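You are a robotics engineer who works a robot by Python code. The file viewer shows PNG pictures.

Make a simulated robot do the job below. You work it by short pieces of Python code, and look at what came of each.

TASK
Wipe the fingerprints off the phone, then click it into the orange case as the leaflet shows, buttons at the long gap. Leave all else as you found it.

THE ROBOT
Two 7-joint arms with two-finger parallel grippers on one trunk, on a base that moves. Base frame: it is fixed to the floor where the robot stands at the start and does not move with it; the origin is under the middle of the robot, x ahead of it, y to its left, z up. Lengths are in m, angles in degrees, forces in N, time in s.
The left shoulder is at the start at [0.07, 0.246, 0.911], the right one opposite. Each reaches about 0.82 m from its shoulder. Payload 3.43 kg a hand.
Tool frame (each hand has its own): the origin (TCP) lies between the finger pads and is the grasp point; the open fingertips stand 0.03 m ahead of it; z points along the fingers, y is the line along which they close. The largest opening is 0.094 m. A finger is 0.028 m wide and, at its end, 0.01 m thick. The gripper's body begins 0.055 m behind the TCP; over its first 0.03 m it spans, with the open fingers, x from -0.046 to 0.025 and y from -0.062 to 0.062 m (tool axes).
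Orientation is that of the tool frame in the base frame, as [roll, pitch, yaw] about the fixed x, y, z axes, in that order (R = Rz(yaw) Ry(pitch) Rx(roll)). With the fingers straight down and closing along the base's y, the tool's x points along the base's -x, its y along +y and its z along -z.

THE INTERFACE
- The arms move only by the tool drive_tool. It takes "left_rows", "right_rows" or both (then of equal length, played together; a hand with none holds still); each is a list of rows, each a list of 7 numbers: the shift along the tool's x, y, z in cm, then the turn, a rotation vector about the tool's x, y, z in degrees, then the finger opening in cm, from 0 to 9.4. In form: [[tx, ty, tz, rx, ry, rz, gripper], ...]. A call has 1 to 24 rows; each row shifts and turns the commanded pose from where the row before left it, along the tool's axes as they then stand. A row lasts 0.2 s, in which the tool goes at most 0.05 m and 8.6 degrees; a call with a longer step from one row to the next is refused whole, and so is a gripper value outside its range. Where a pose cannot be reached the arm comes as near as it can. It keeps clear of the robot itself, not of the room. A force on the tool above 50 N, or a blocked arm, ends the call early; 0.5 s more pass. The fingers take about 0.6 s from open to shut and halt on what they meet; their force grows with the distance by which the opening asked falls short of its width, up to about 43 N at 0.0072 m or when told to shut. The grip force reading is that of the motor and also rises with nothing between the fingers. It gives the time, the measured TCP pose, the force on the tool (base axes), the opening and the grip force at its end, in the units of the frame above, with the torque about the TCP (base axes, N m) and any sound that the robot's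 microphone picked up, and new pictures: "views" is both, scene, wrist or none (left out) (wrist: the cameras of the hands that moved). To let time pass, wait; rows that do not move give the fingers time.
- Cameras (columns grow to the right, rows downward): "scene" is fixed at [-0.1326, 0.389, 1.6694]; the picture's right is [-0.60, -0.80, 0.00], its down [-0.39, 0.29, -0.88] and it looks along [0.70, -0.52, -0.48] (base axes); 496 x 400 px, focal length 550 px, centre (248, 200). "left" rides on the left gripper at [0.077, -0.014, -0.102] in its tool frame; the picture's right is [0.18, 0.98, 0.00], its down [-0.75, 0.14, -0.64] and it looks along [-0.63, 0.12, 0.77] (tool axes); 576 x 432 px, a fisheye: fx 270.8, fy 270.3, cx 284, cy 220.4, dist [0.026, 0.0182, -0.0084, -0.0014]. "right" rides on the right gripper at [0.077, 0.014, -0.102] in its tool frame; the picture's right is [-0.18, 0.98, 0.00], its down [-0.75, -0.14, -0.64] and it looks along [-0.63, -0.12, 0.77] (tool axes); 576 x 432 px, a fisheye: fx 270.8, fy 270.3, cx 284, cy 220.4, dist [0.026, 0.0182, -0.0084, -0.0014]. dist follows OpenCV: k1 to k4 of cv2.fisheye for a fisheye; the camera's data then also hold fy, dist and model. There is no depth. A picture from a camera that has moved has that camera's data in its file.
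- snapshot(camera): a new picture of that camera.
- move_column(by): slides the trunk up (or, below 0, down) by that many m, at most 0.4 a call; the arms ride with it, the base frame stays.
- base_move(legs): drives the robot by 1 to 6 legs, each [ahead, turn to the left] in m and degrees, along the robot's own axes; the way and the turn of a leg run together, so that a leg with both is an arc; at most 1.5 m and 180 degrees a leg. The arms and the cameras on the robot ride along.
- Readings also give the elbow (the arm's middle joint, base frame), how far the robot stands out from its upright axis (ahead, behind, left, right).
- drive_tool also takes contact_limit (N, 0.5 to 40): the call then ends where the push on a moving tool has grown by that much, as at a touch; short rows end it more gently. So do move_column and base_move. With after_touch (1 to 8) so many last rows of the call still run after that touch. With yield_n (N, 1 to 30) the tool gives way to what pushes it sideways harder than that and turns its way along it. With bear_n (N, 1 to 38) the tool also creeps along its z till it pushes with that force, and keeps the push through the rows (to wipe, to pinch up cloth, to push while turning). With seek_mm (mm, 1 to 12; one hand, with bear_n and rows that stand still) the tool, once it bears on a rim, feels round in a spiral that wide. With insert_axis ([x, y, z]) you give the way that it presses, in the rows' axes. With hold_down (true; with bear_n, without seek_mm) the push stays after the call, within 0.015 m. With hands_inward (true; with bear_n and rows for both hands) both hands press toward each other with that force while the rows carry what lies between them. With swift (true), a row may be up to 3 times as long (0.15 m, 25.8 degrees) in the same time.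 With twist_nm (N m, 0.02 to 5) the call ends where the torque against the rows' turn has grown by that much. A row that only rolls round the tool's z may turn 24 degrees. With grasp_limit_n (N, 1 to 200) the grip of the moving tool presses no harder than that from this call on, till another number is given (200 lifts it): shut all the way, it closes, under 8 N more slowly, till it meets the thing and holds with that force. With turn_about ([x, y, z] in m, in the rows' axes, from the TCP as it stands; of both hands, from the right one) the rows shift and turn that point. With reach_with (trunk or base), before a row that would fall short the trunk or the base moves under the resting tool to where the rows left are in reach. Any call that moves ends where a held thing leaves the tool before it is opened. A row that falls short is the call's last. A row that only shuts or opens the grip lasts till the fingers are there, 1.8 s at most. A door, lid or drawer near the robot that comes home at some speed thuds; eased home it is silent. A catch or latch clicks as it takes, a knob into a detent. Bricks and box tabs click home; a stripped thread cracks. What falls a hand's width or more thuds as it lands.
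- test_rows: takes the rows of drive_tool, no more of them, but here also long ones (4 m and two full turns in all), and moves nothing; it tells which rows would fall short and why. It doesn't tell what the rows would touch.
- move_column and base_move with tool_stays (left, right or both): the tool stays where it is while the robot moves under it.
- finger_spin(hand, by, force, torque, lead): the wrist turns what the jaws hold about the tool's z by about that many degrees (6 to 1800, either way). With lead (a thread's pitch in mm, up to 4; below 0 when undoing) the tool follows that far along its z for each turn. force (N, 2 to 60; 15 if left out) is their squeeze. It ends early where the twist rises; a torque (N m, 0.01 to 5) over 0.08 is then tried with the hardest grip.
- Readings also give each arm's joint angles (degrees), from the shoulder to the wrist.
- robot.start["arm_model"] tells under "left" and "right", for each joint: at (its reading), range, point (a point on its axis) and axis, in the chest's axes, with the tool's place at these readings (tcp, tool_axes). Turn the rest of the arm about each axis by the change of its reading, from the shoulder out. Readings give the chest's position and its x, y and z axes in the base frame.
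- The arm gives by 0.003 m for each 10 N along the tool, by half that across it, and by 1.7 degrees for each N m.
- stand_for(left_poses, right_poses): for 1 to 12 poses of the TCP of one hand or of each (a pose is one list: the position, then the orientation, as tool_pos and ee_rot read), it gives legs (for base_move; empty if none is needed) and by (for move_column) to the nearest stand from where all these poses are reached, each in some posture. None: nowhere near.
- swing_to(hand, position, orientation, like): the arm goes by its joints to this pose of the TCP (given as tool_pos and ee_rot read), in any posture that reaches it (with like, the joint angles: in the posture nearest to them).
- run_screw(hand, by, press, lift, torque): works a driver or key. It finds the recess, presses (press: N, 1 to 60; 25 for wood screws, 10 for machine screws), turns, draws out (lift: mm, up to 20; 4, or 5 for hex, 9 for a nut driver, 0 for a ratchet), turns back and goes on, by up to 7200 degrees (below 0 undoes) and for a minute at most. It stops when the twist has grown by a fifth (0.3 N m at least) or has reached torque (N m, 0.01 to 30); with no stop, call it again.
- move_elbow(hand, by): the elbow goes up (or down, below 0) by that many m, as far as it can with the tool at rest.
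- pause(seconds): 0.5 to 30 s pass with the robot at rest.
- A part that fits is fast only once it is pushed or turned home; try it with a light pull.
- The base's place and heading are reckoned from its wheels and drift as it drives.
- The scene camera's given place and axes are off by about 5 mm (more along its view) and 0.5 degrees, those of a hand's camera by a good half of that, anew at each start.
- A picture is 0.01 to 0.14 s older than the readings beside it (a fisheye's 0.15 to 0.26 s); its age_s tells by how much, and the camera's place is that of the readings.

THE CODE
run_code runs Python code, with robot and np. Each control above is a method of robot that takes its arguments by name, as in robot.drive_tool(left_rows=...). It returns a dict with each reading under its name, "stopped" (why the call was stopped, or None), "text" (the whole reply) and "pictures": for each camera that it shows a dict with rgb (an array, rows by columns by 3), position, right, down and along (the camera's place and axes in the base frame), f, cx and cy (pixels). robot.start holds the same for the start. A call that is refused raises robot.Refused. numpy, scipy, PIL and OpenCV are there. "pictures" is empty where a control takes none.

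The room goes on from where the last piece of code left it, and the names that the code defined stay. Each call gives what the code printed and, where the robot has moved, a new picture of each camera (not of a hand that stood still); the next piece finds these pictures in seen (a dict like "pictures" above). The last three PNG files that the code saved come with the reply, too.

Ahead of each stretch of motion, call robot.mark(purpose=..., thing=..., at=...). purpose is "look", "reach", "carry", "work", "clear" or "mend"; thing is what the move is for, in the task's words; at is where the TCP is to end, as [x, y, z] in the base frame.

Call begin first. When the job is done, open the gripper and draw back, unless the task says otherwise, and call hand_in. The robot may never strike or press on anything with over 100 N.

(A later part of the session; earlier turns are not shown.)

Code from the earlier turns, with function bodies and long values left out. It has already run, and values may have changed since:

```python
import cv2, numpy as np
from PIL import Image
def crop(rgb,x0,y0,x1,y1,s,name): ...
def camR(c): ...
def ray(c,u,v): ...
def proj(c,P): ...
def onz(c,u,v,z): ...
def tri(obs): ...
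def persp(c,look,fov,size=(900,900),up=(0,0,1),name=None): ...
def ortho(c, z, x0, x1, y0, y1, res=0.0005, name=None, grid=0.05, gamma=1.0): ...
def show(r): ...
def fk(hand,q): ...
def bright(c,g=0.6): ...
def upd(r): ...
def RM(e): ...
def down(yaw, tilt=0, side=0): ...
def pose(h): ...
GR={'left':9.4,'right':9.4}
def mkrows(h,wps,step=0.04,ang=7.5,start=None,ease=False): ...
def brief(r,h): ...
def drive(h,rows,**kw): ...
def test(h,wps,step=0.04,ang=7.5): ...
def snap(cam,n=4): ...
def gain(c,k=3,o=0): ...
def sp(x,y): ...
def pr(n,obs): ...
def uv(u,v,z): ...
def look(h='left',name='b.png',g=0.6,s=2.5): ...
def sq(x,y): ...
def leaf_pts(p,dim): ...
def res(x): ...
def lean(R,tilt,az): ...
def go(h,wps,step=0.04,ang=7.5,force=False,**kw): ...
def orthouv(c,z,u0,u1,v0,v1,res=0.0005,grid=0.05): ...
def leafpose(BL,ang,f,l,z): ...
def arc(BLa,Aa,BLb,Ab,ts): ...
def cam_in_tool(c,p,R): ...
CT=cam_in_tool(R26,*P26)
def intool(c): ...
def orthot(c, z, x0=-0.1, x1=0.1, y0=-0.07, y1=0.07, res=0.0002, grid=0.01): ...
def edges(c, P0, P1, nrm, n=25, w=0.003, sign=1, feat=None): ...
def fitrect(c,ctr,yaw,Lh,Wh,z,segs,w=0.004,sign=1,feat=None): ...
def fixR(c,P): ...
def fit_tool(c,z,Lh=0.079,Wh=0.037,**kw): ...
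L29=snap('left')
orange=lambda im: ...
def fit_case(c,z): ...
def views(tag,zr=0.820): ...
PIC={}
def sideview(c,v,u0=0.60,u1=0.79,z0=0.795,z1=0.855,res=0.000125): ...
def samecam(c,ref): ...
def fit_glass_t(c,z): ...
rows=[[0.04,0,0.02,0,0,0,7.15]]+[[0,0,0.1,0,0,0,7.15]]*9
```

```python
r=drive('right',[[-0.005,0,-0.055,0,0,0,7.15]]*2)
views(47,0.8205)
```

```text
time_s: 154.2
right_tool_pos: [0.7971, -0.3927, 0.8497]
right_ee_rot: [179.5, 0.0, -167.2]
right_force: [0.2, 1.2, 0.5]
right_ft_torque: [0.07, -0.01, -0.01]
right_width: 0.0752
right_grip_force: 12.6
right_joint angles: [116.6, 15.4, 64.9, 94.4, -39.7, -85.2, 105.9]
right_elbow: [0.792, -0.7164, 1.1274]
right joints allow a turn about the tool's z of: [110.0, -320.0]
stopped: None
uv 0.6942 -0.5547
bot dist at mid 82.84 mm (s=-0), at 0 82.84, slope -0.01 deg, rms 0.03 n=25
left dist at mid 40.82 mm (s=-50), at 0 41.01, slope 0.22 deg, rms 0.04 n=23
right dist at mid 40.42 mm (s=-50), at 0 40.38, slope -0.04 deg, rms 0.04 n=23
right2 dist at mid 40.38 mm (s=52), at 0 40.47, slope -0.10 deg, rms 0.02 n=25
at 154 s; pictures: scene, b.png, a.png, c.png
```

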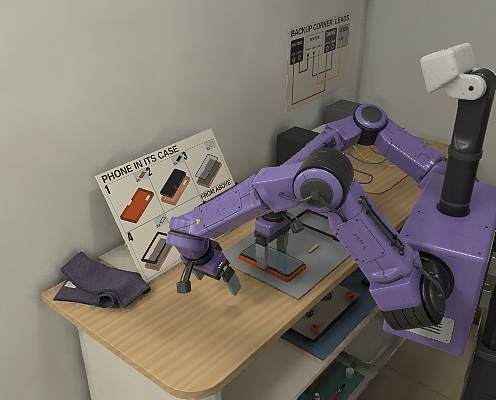

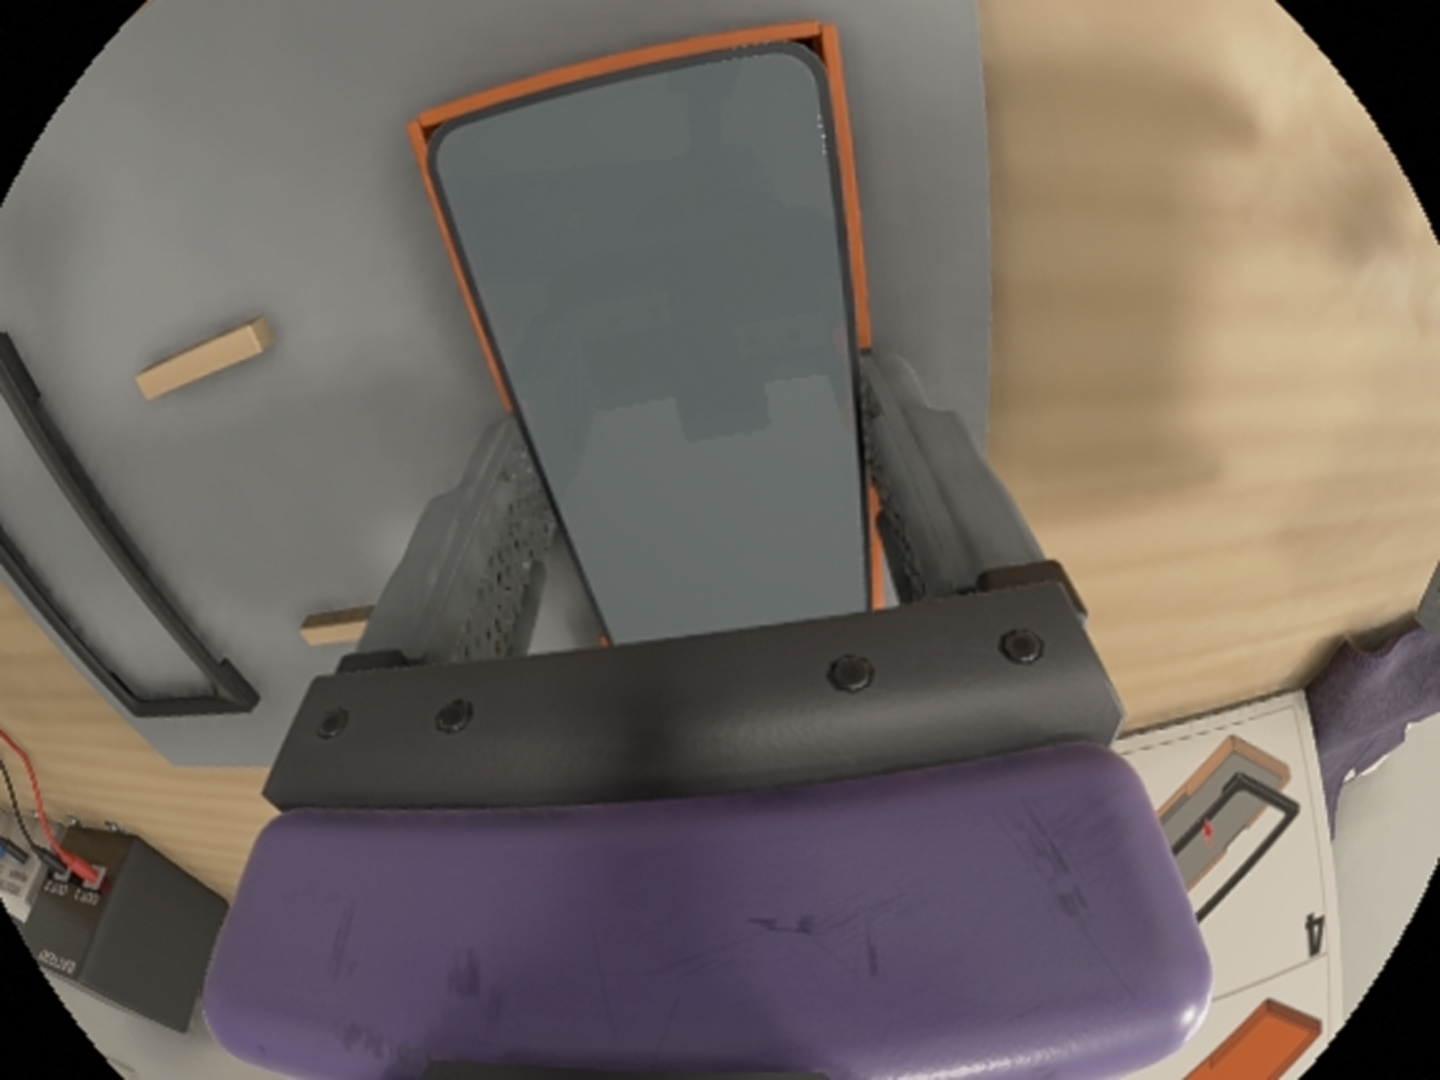

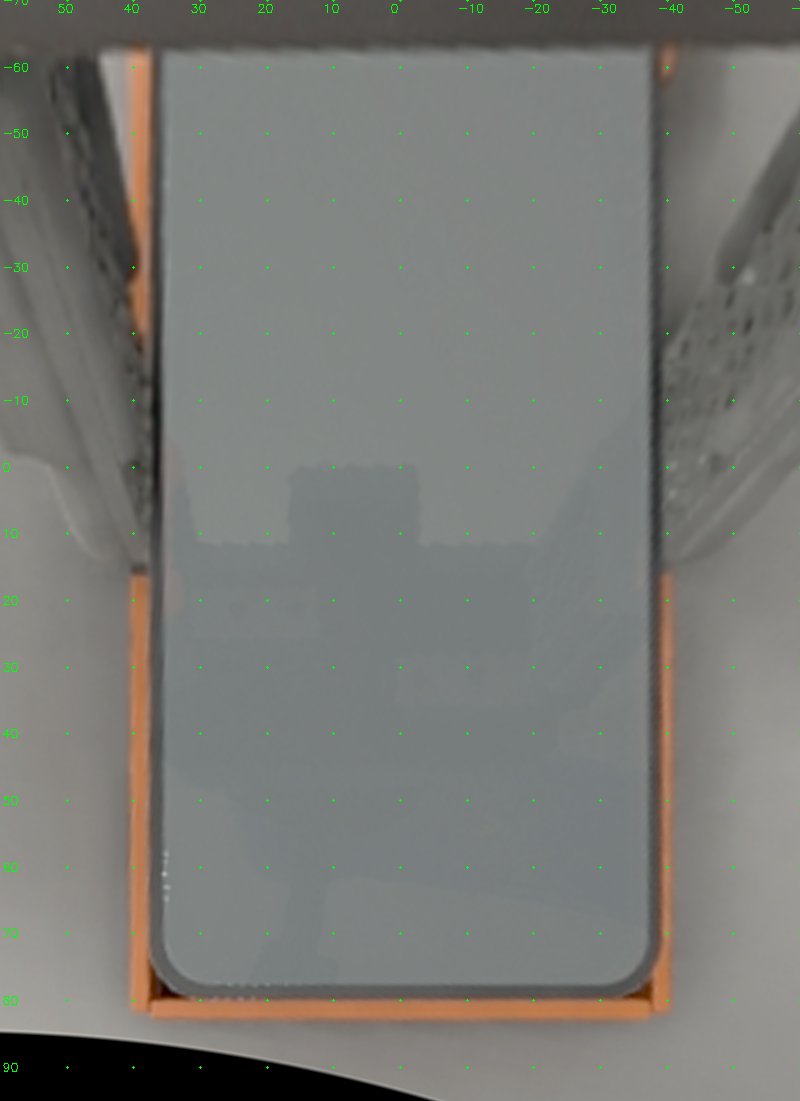

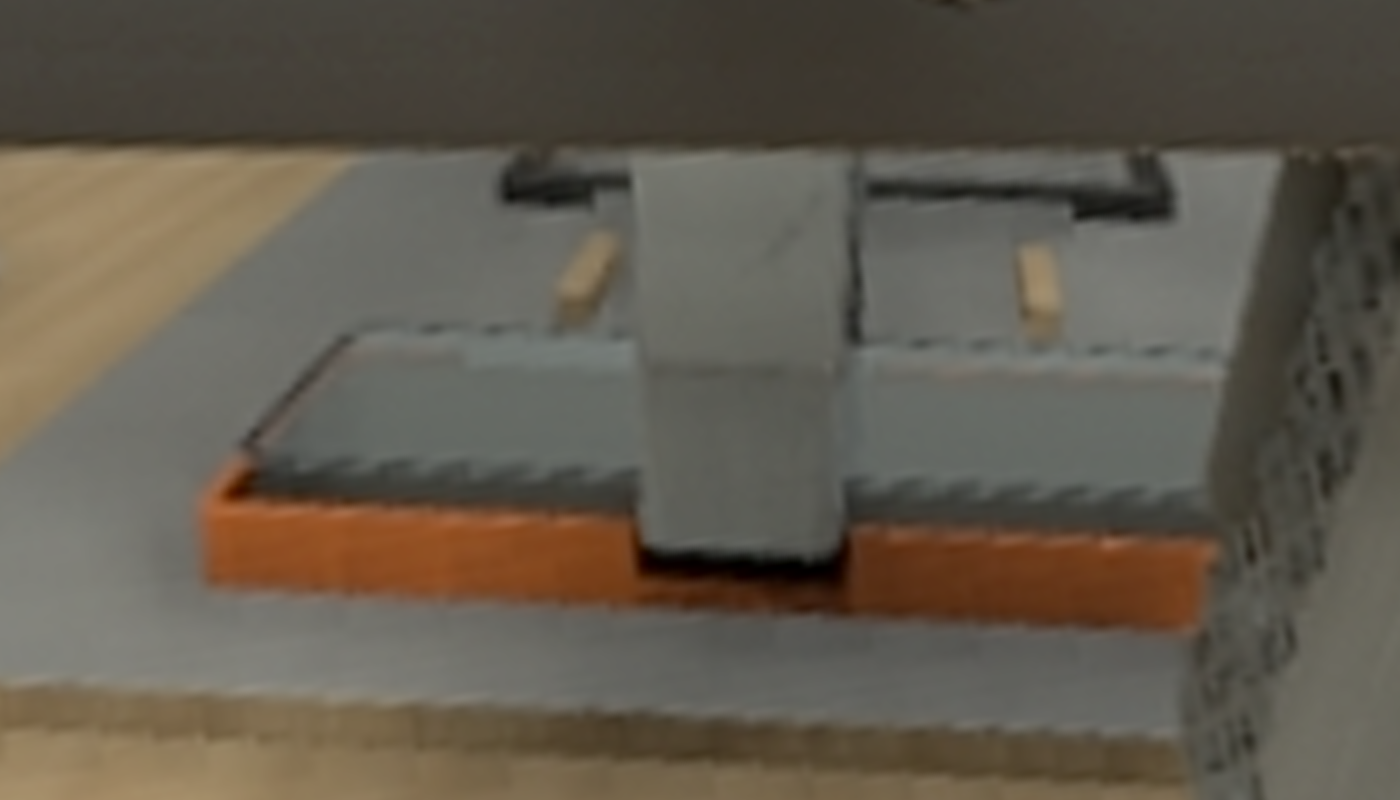

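```python
r=drive('right',[[-0.04,0,-0.05,0,0,0,7.15]])
views(48,0.8205)
```

```text
time_s: 154.8
right_tool_pos: [0.7988, -0.3922, 0.8506]
right_ee_rot: [179.8, 0.0, -167.4]
right_force: [0.3, 0.1, 0.2]
right_ft_torque: [-0.05, 0.03, -0.01]
right_width: 0.0752
right_grip_force: 12.2
right_joint angles: [116.8, 15.3, 64.8, 94.3, -39.4, -85.5, 106.0]
right_elbow: [0.7913, -0.7168, 1.1277]
right joints allow a turn about the tool's z of: [110.0, -320.0]
stopped: None
uv 0.6959 -0.5546
bot dist at mid 82.88 mm (s=-0), at 0 82.88, slope -0.03 deg, rms 0.03 n=20
left dist at mid 41.17 mm (s=-50), at 0 41.30, slope 0.14 deg, rms 0.02 n=21
right dist at mid 40.56 mm (s=-50), at 0 40.50, slope -0.07 deg, rms 0.04 n=24
right2 dist at mid 40.58 mm (s=52), at 0 40.67, slope -0.10 deg, rms 0.02 n=25
at 155 s; pictures: scene, b.png, a.png, c.png
```

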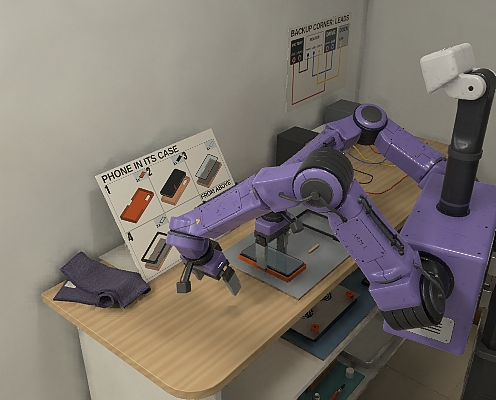

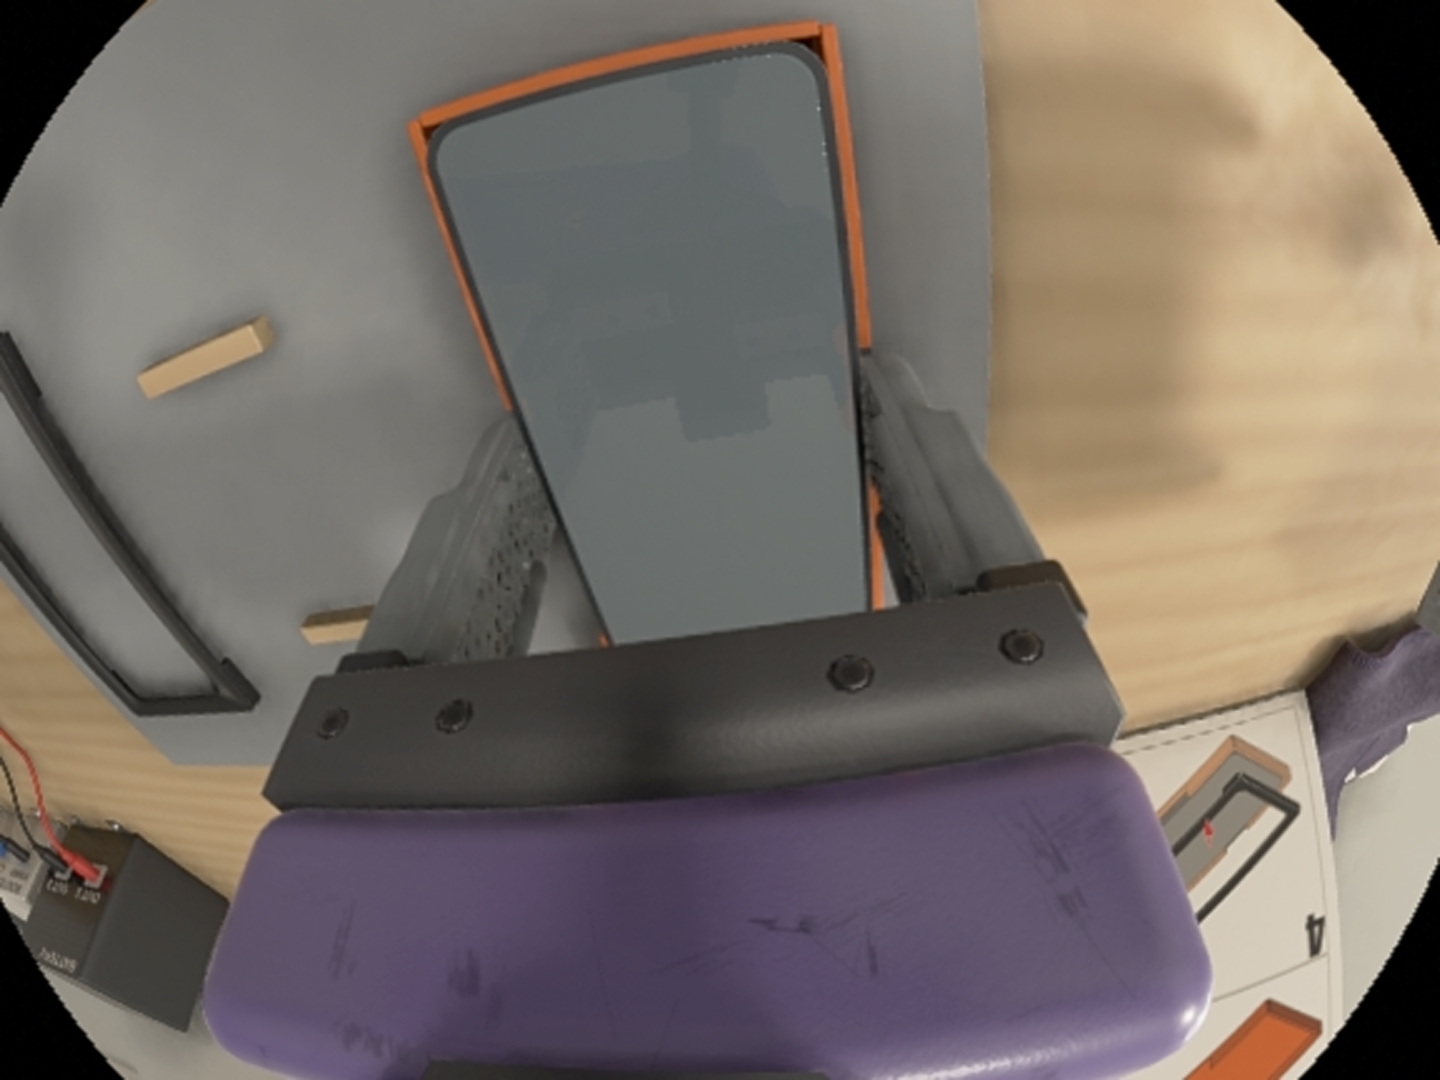

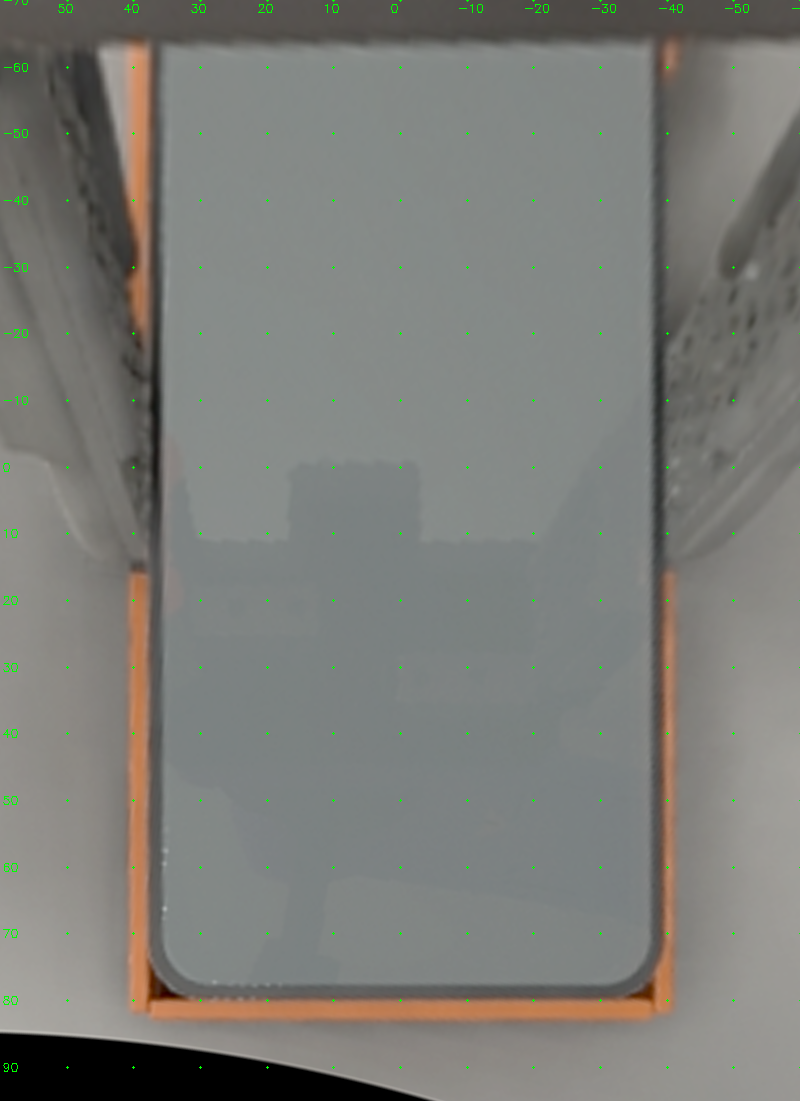

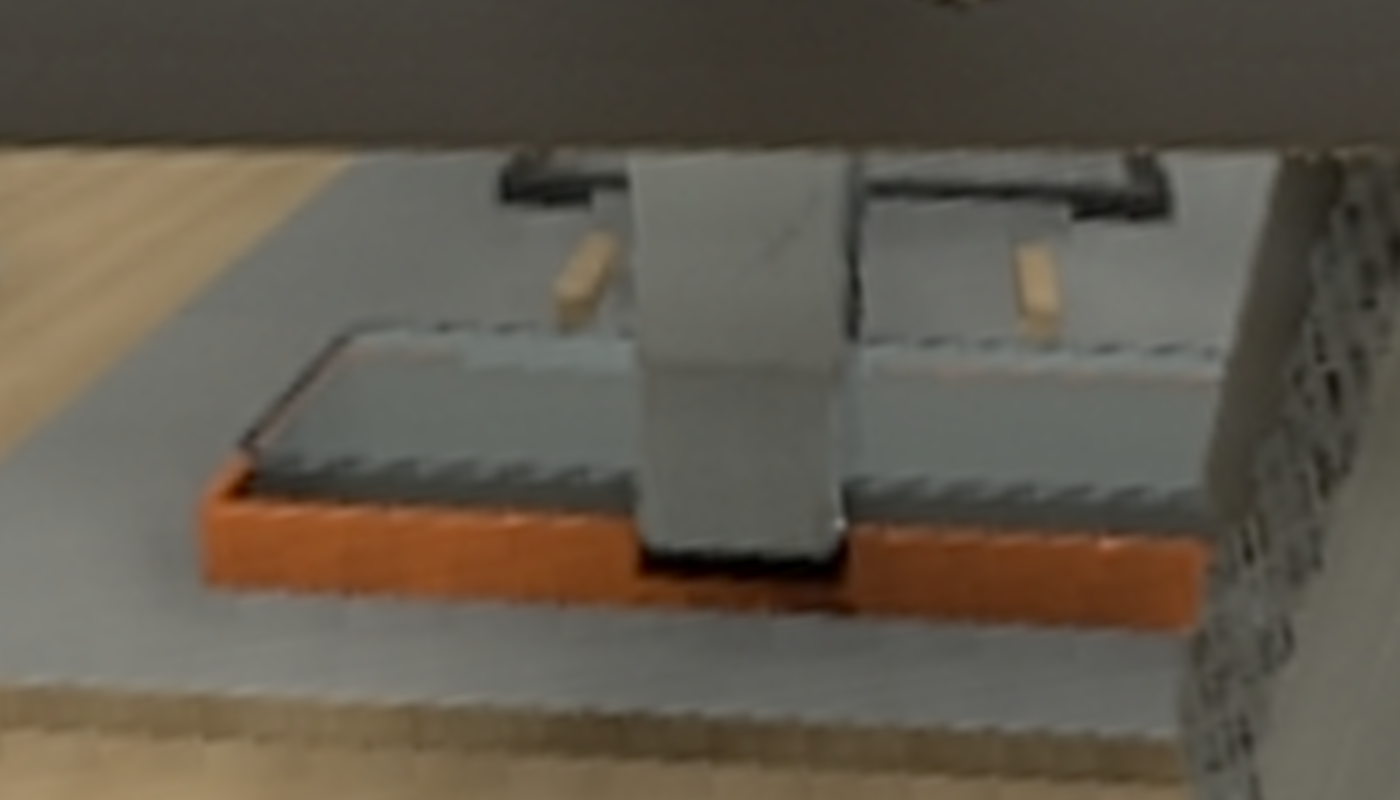

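```python
r=drive('right',[[-0.06,0,0,0,0,0,7.15]])
c=snap('right');fit_case(c,0.0295);
```

```text
time_s: 155.1
right_tool_pos: [0.7988, -0.392, 0.8505]
right_ee_rot: [179.8, 0.1, -167.4]
right_force: [0.0, -0.5, 0.3]
right_ft_torque: [-0.02, 0.02, 0.0]
right_width: 0.0752
right_grip_force: 12.1
right_joint angles: [116.8, 15.2, 64.8, 94.2, -39.4, -85.5, 106.0]
right_elbow: [0.7946, -0.7176, 1.1295]
right joints allow a turn about the tool's z of: [110.0, -320.0]
stopped: None
bot dist at mid 83.61 mm (s=-0), at 0 83.61, slope -0.06 deg, rms 0.03 n=25
left dist at mid 40.60 mm (s=-50), at 0 41.64, slope 1.20 deg, rms 0.32 n=20
right dist at mid 41.06 mm (s=-50), at 0 41.00, slope -0.07 deg, rms 0.03 n=23
right2 dist at mid 41.12 mm (s=52), at 0 41.68, slope -0.62 deg, rms 0.03 n=25
at 155 s; pictures: scene
```

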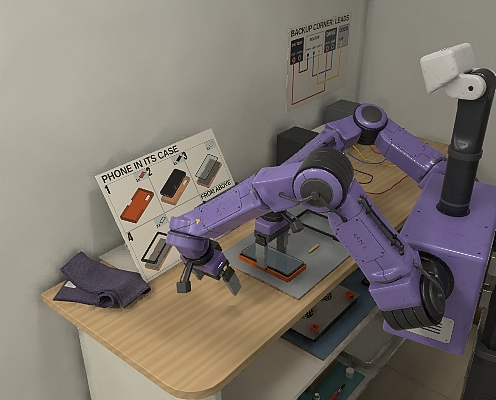

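```python
c=snap('right',6);fit_case(c,0.0298);
fitrect(intool(c),(0,0),180,0.0835,0.0405,0.0298,dict(left=(-.082,-.079),right=(-.082,-.079)),w=0.002,sign=-1,feat=orange)
Image.fromarray(orthot(bright(c),0.0298,0.04,0.09,-0.05,0.05,res=0.00007)).save('a.png')
```

```text
bot dist at mid 83.62 mm (s=-0), at 0 83.62, slope -0.03 deg, rms 0.02 n=23
left dist at mid 40.71 mm (s=-50), at 0 41.60, slope 1.02 deg, rms 0.29 n=22
right dist at mid 41.12 mm (s=-50), at 0 41.08, slope -0.04 deg, rms 0.04 n=24
right2 dist at mid 41.18 mm (s=52), at 0 41.78, slope -0.66 deg, rms 0.03 n=25
left dist at mid 39.64 mm (s=-80), at 0 40.83, slope 0.85 deg, rms 0.02 n=22
right dist at mid 41.07 mm (s=-80), at 0 43.01, slope 1.38 deg, rms 0.01 n=25
at 155 s; pictures: a.png
```

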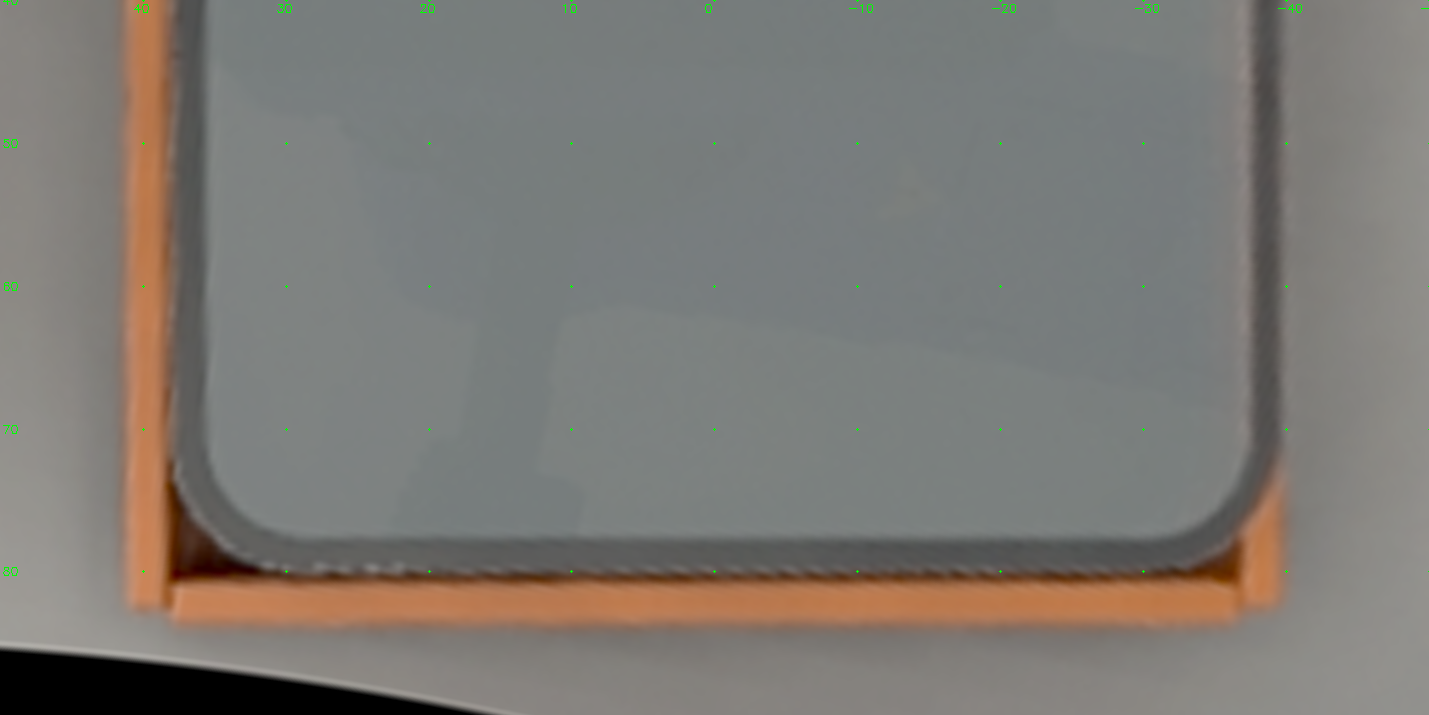

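```python
def meas():
    c=snap('right',4)
    o=fitrect(intool(c),(0,0),180,0.0835,0.0405,0.0303,dict(bot=(-.03,.03),left=(-.0815,-.079),right=(-.0815,-.079),right2=(-.075,-.025)),w=0.002,sign=-1,feat=orange)
    yl=o['left'][:,1].mean();yr=o['right'][:,1].mean();k=0.0813/(yr-yl);cy=CT['position'][1]
    yc=cy+k*((yl+yr)/2-cy);xb=o['bot'][:,0].mean()
    print('case centre y %.2f, bot %.2f, rim z %.1f'%(yc*1e3,xb*1e3,(k*0.1333-0.103)*1e3));return yc,xb
r=drive('right',[[0,0.07,0,0,0,0,7.15]])
yc,xb=meas()
if abs(yc+0.0001)<0.00045 and 0.0829<xb<0.0840:
    robot.mark(purpose="clear",thing="glass",at=[0.798,-0.392,0.87])
    r=drive('right',[[0,0,0,0,0,0,7.85]]*2)
views(49,0.8205)
Image.fromarray(np.vstack([sideview(bright(samecam(PIC[49][2],L29),0.7),v) for v in (-0.513,)])).save('c.png')
```

```text
time_s: 155.9
right_tool_pos: [0.7982, -0.3898, 0.8497]
right_ee_rot: [179.9, 0.1, -167.4]
right_force: [-0.3, -0.9, 0.6]
right_ft_torque: [-0.06, -0.02, 0.03]
right_width: 0.0752
right_grip_force: 12.5
right_joint angles: [116.8, 14.9, 64.8, 93.8, -39.3, -85.5, 105.9]
right_elbow: [0.7948, -0.7141, 1.1301]
right joints allow a turn about the tool's z of: [110.0, -320.0]
stopped: None
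bot dist at mid 83.99 mm (s=-0), at 0 83.99, slope -0.12 deg, rms 0.02 n=24
left dist at mid 40.99 mm (s=-80), at 0 42.47, slope 1.06 deg, rms 0.01 n=25
right dist at mid 40.25 mm (s=-80), at 0 40.94, slope 0.49 deg, rms 0.01 n=25
right2 dist at mid 40.36 mm (s=-50), at 0 40.42, slope 0.07 deg, rms 0.03 n=23
case centre y -0.38, bot 83.99, rim z 30.4
time_s: 156.4
right_tool_pos: [0.7983, -0.3896, 0.8496]
right_ee_rot: [179.9, 0.0, -167.4]
right_force: [-0.1, 0.7, 0.4]
right_mean force: [-0.15, -0.1, -0.23]
right_ft_torque: [0.0, 0.0, 0.01]
right_width: 0.0786
right_grip_force: 0.0
right_joint angles: [116.8, 14.9, 64.7, 93.8, -39.3, -85.5, 105.9]
right_elbow: [0.7948, -0.7141, 1.1301]
right joints allow a turn about the tool's z of: [110.0, -320.0]
stopped: None
uv 0.696 -0.5519
bot dist at mid 84.03 mm (s=-0), at 0 84.03, slope -0.15 deg, rms 0.03 n=25
left dist at mid 40.62 mm (s=-50), at 0 40.55, slope -0.08 deg, rms 0.03 n=24
right dist at mid 39.97 mm (s=-50), at 0 40.10, slope 0.15 deg, rms 0.03 n=24
right2 dist at mid 40.24 mm (s=52), at 0 40.23, slope 0.01 deg, rms 0.02 n=21
at 156 s; pictures: scene, right, b.png, a.png, c.png
```

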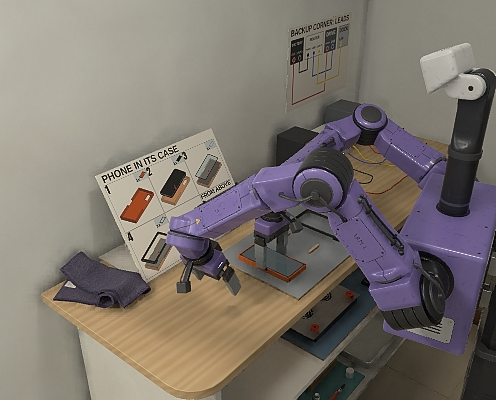

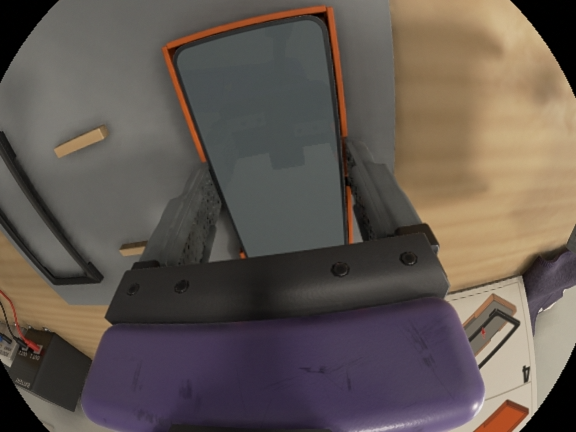

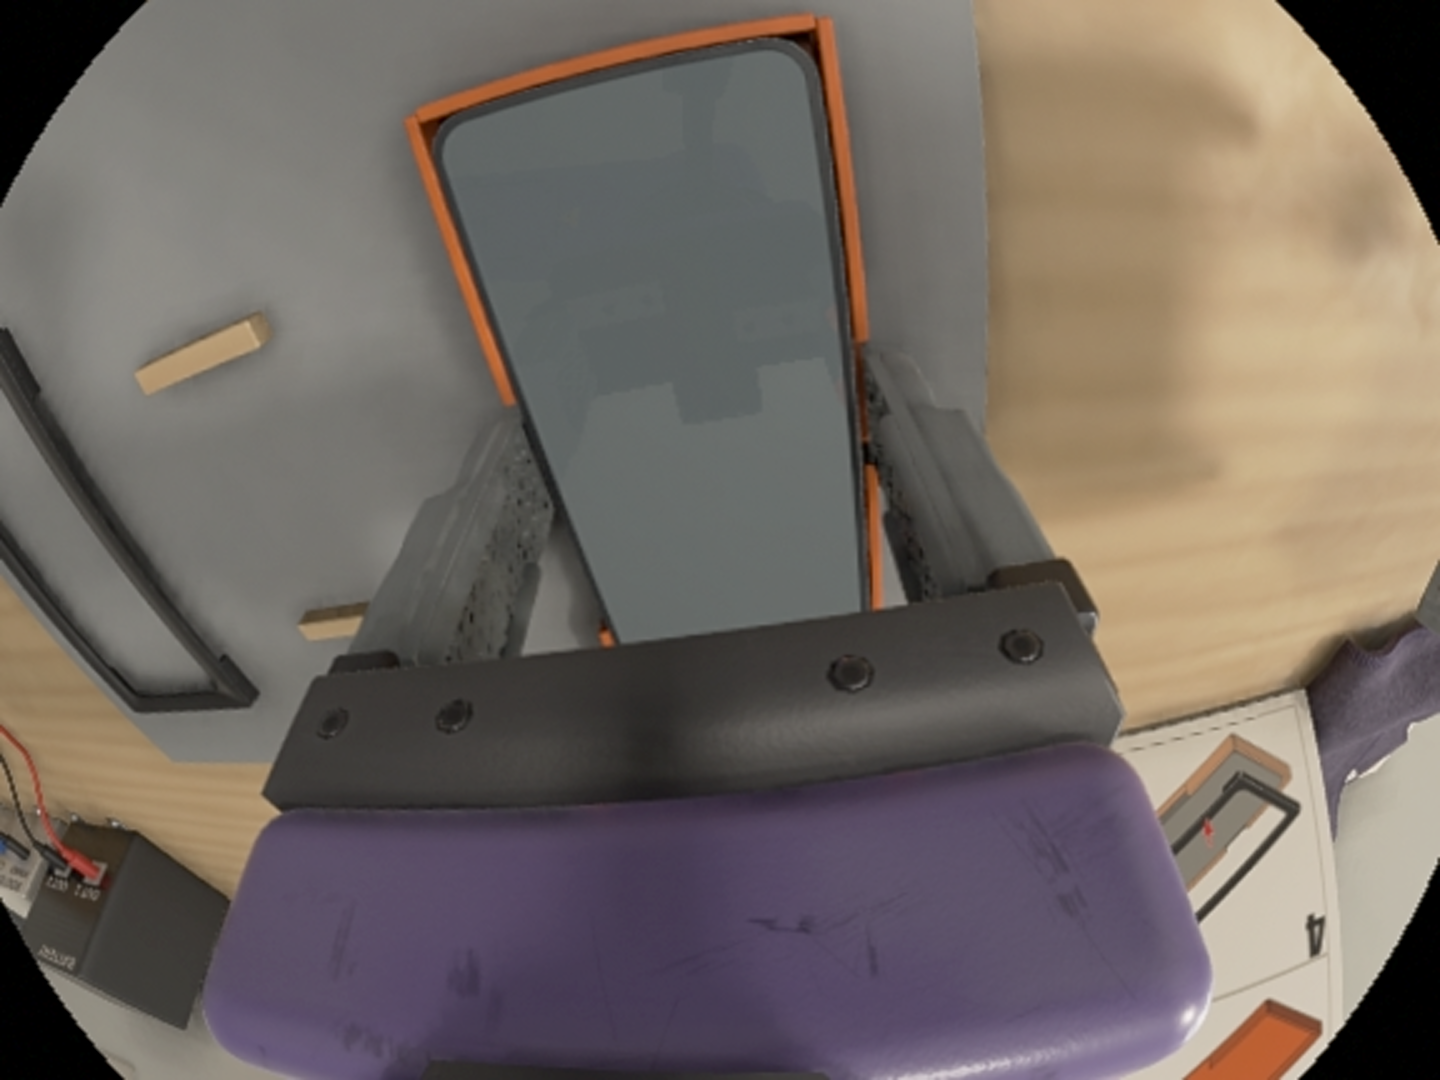

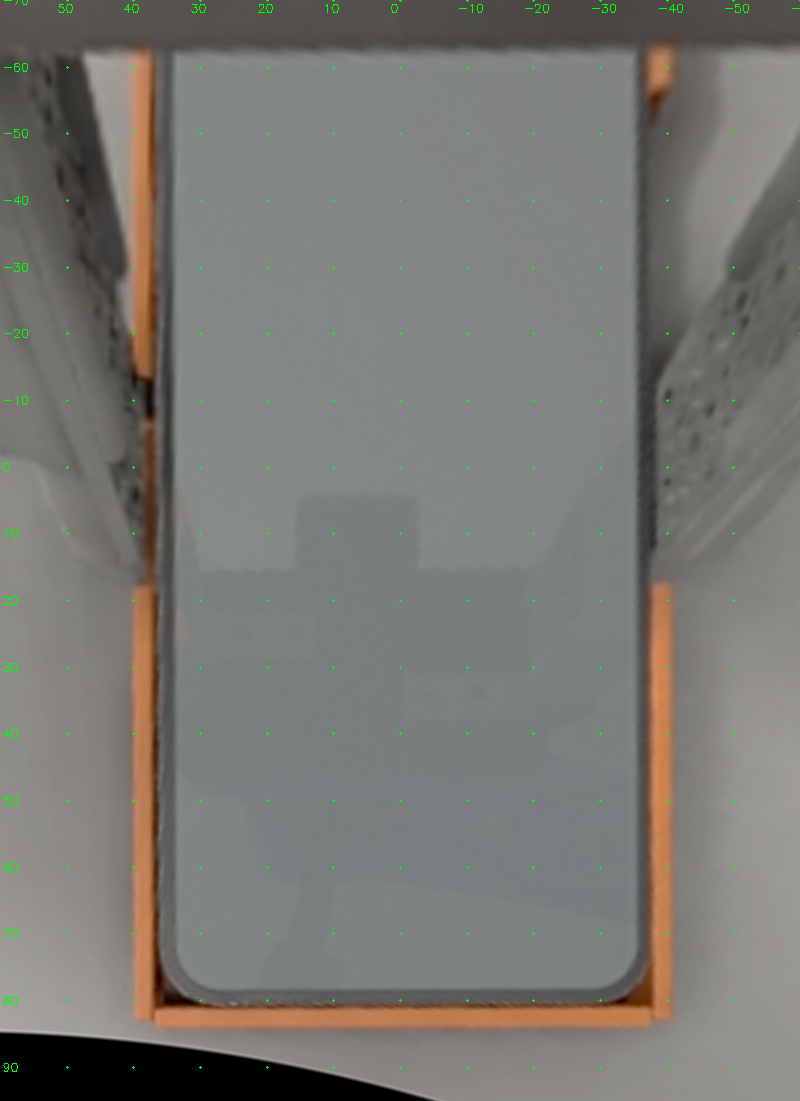

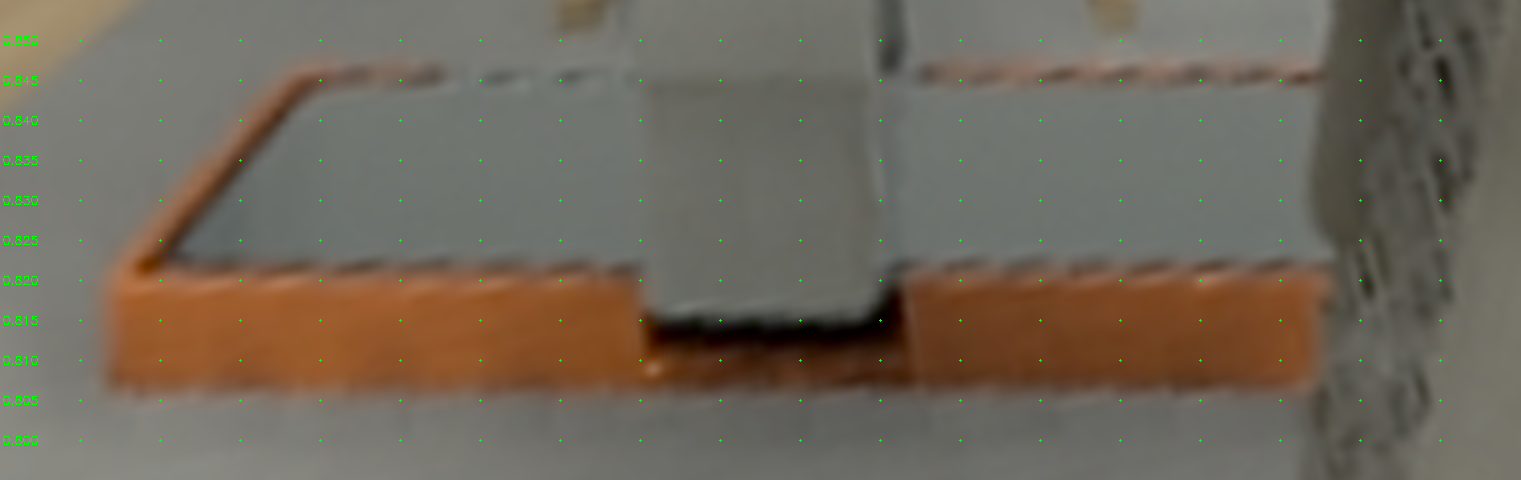

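```python
print(pose('right'), GR)
```

```text
(array([ 0.7983, -0.3896,  0.8496]), array([[-9.75916762e-01, -2.18142909e-01, -3.80731587e-04],
       [-2.18143241e-01,  9.75915276e-01,  1.70329521e-03],
       [ 0.00000000e+00,  1.74532837e-03, -9.99998477e-01]])) {'left': 9.4, 'right': 7.85}
at 156 s; pictures: none, as the robot has not moved
```

```python
p,R=pose('right')
robot.mark(purpose='clear',thing='glass',at=[float(p[0]),float(p[1]),0.878])
r=go('right',[(p+np.array([0,0,0.004]),None,8.2,0.02),(p+np.array([0,0,0.0284]),None,9.4,0.02)],views='none')
views('g_lift')
c,P,l=PIC['g_lift']
Image.fromarray(orthot(bright(c),P[0][2]-0.820,-0.11,0.10,-0.07,0.07,res=0.0002,grid=0)).save('a.png')
```

```text
time_s: 157.6
right_tool_pos: [0.7989, -0.391, 0.8779]
right_ee_rot: [179.9, 0.0, -167.4]
right_force: [0.2, -0.6, 0.4]
right_ft_torque: [0.02, 0.02, 0.01]
right_width: 0.0938
right_grip_force: 0.2
right_joint angles: [120.0, 15.2, 65.4, 93.3, -35.0, -88.3, 105.6]
right_elbow: [0.7874, -0.7207, 1.1414]
right joints allow a turn about the tool's z of: [110.0, -320.0]
stopped: None
uv 0.6963 -0.5534
bot dist at mid 83.53 mm (s=-0), at 0 83.53, slope -0.21 deg, rms 0.02 n=25
left dist at mid 40.40 mm (s=-50), at 0 40.32, slope -0.09 deg, rms 0.04 n=25
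right dist at mid 41.17 mm (s=-50), at 0 41.25, slope 0.09 deg, rms 0.05 n=25
right2 dist at mid 41.39 mm (s=52), at 0 42.12, slope -0.80 deg, rms 0.02 n=21
at 158 s; pictures: scene, right, b.png, c.png, a.png
```

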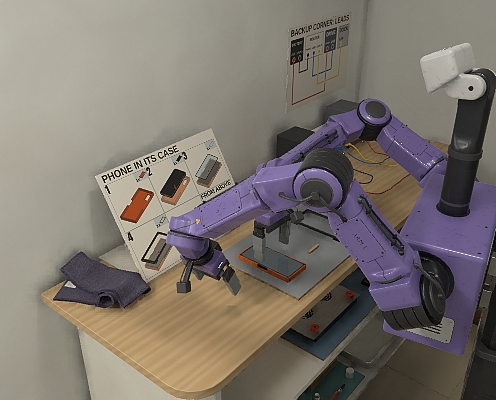

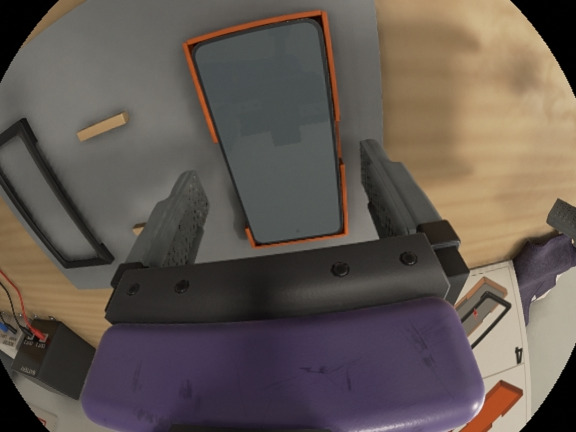

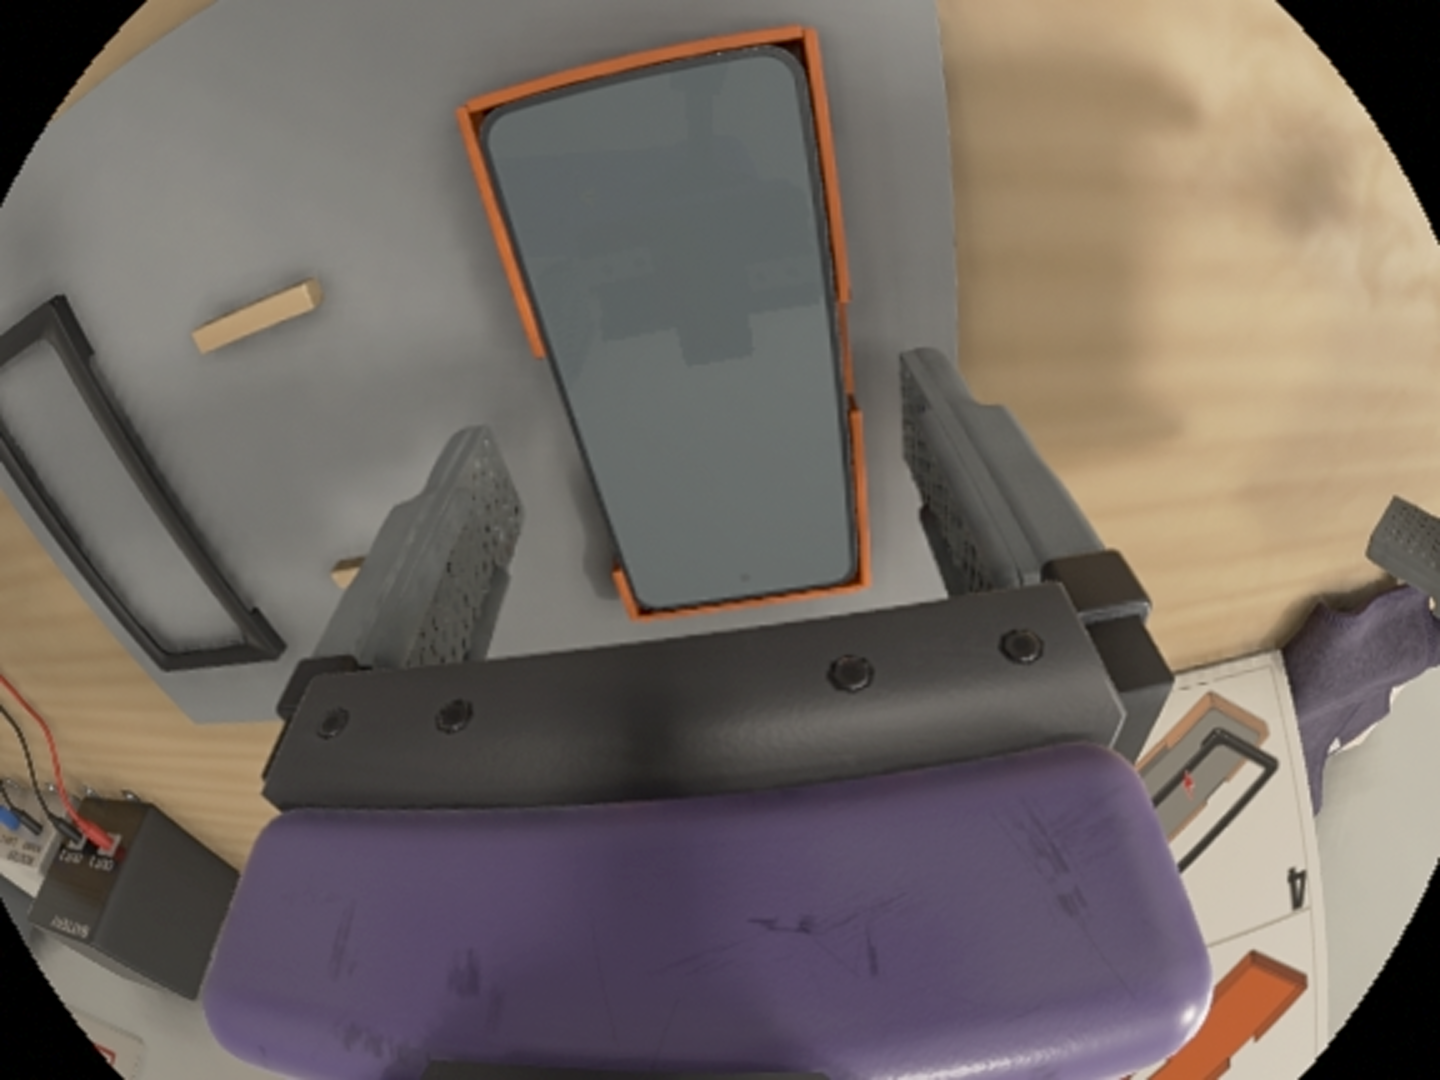

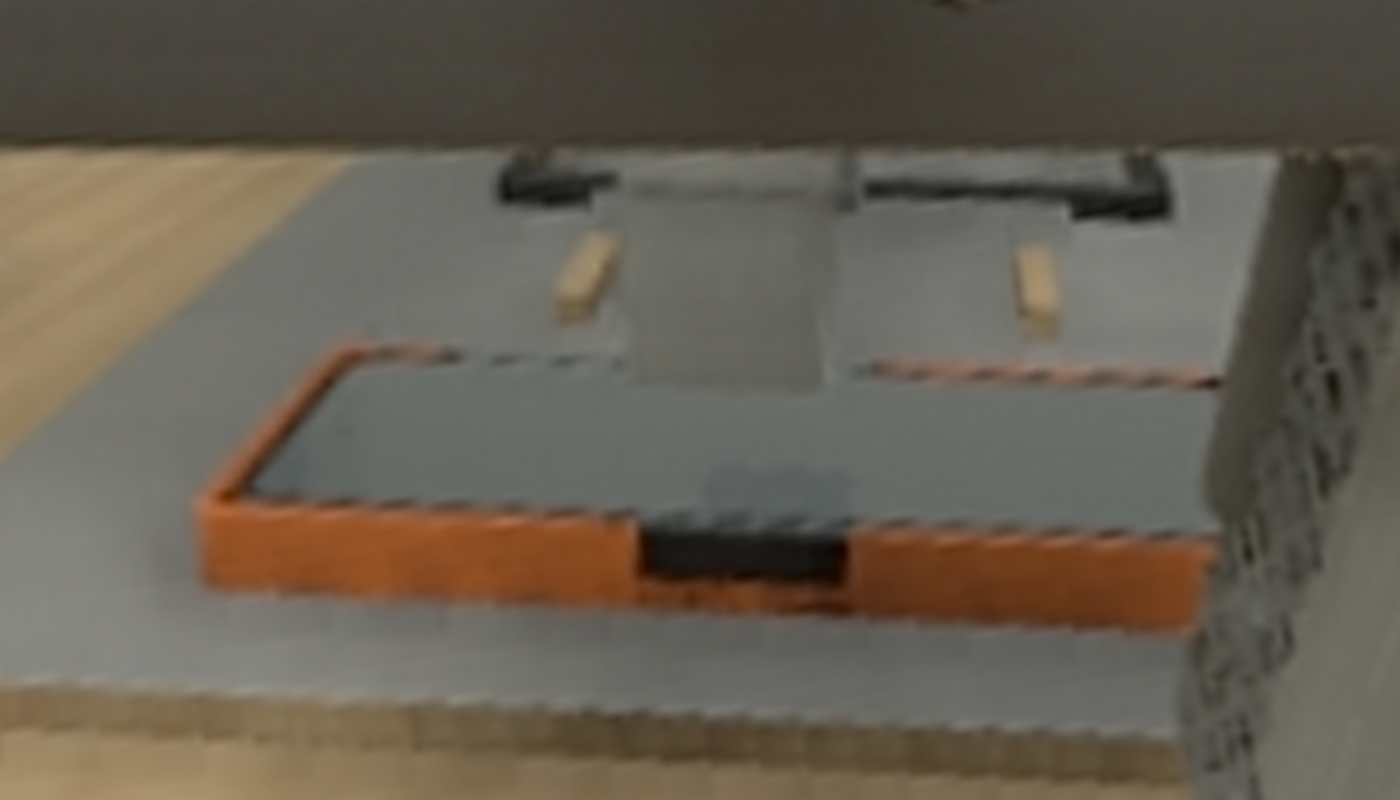

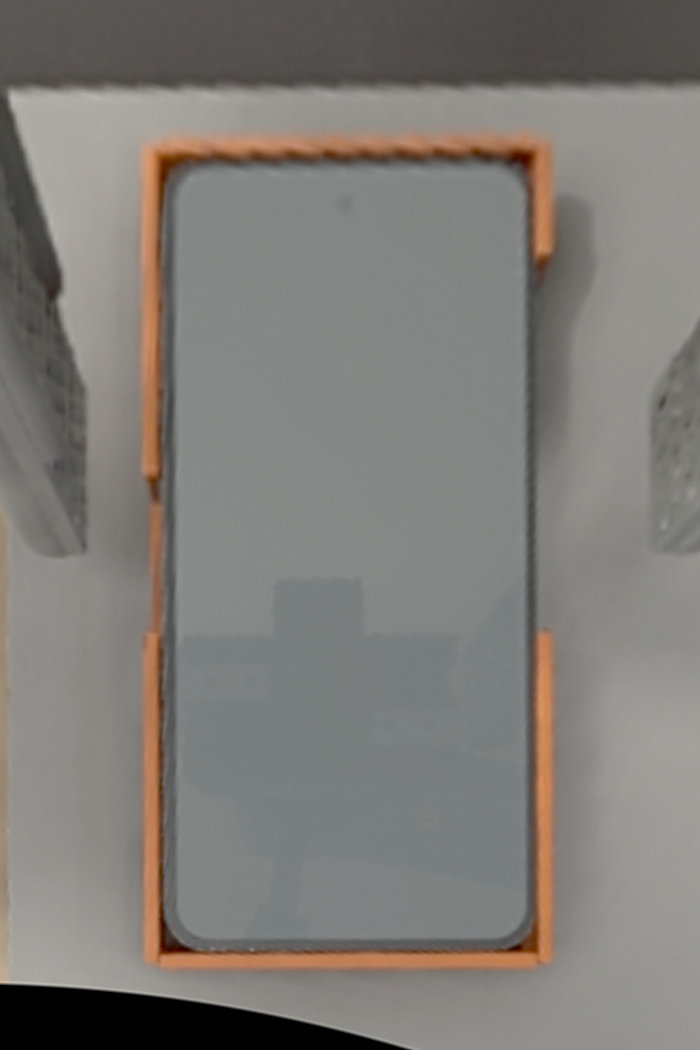

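```python
c,P,l=PIC['g_lift']
cf=fixR(c,P)
Image.fromarray(orthouv(bright(cf),0.816,0.58,0.81,-0.88,-0.72,res=0.00025,grid=0.01)).save('a.png')
Image.fromarray(orthot(bright(c),P[0][2]-0.820,-0.095,-0.04,-0.05,0.05,res=0.00008,grid=0)).save('b.png')
```

```text
at 158 s; pictures: a.png, b.png
```

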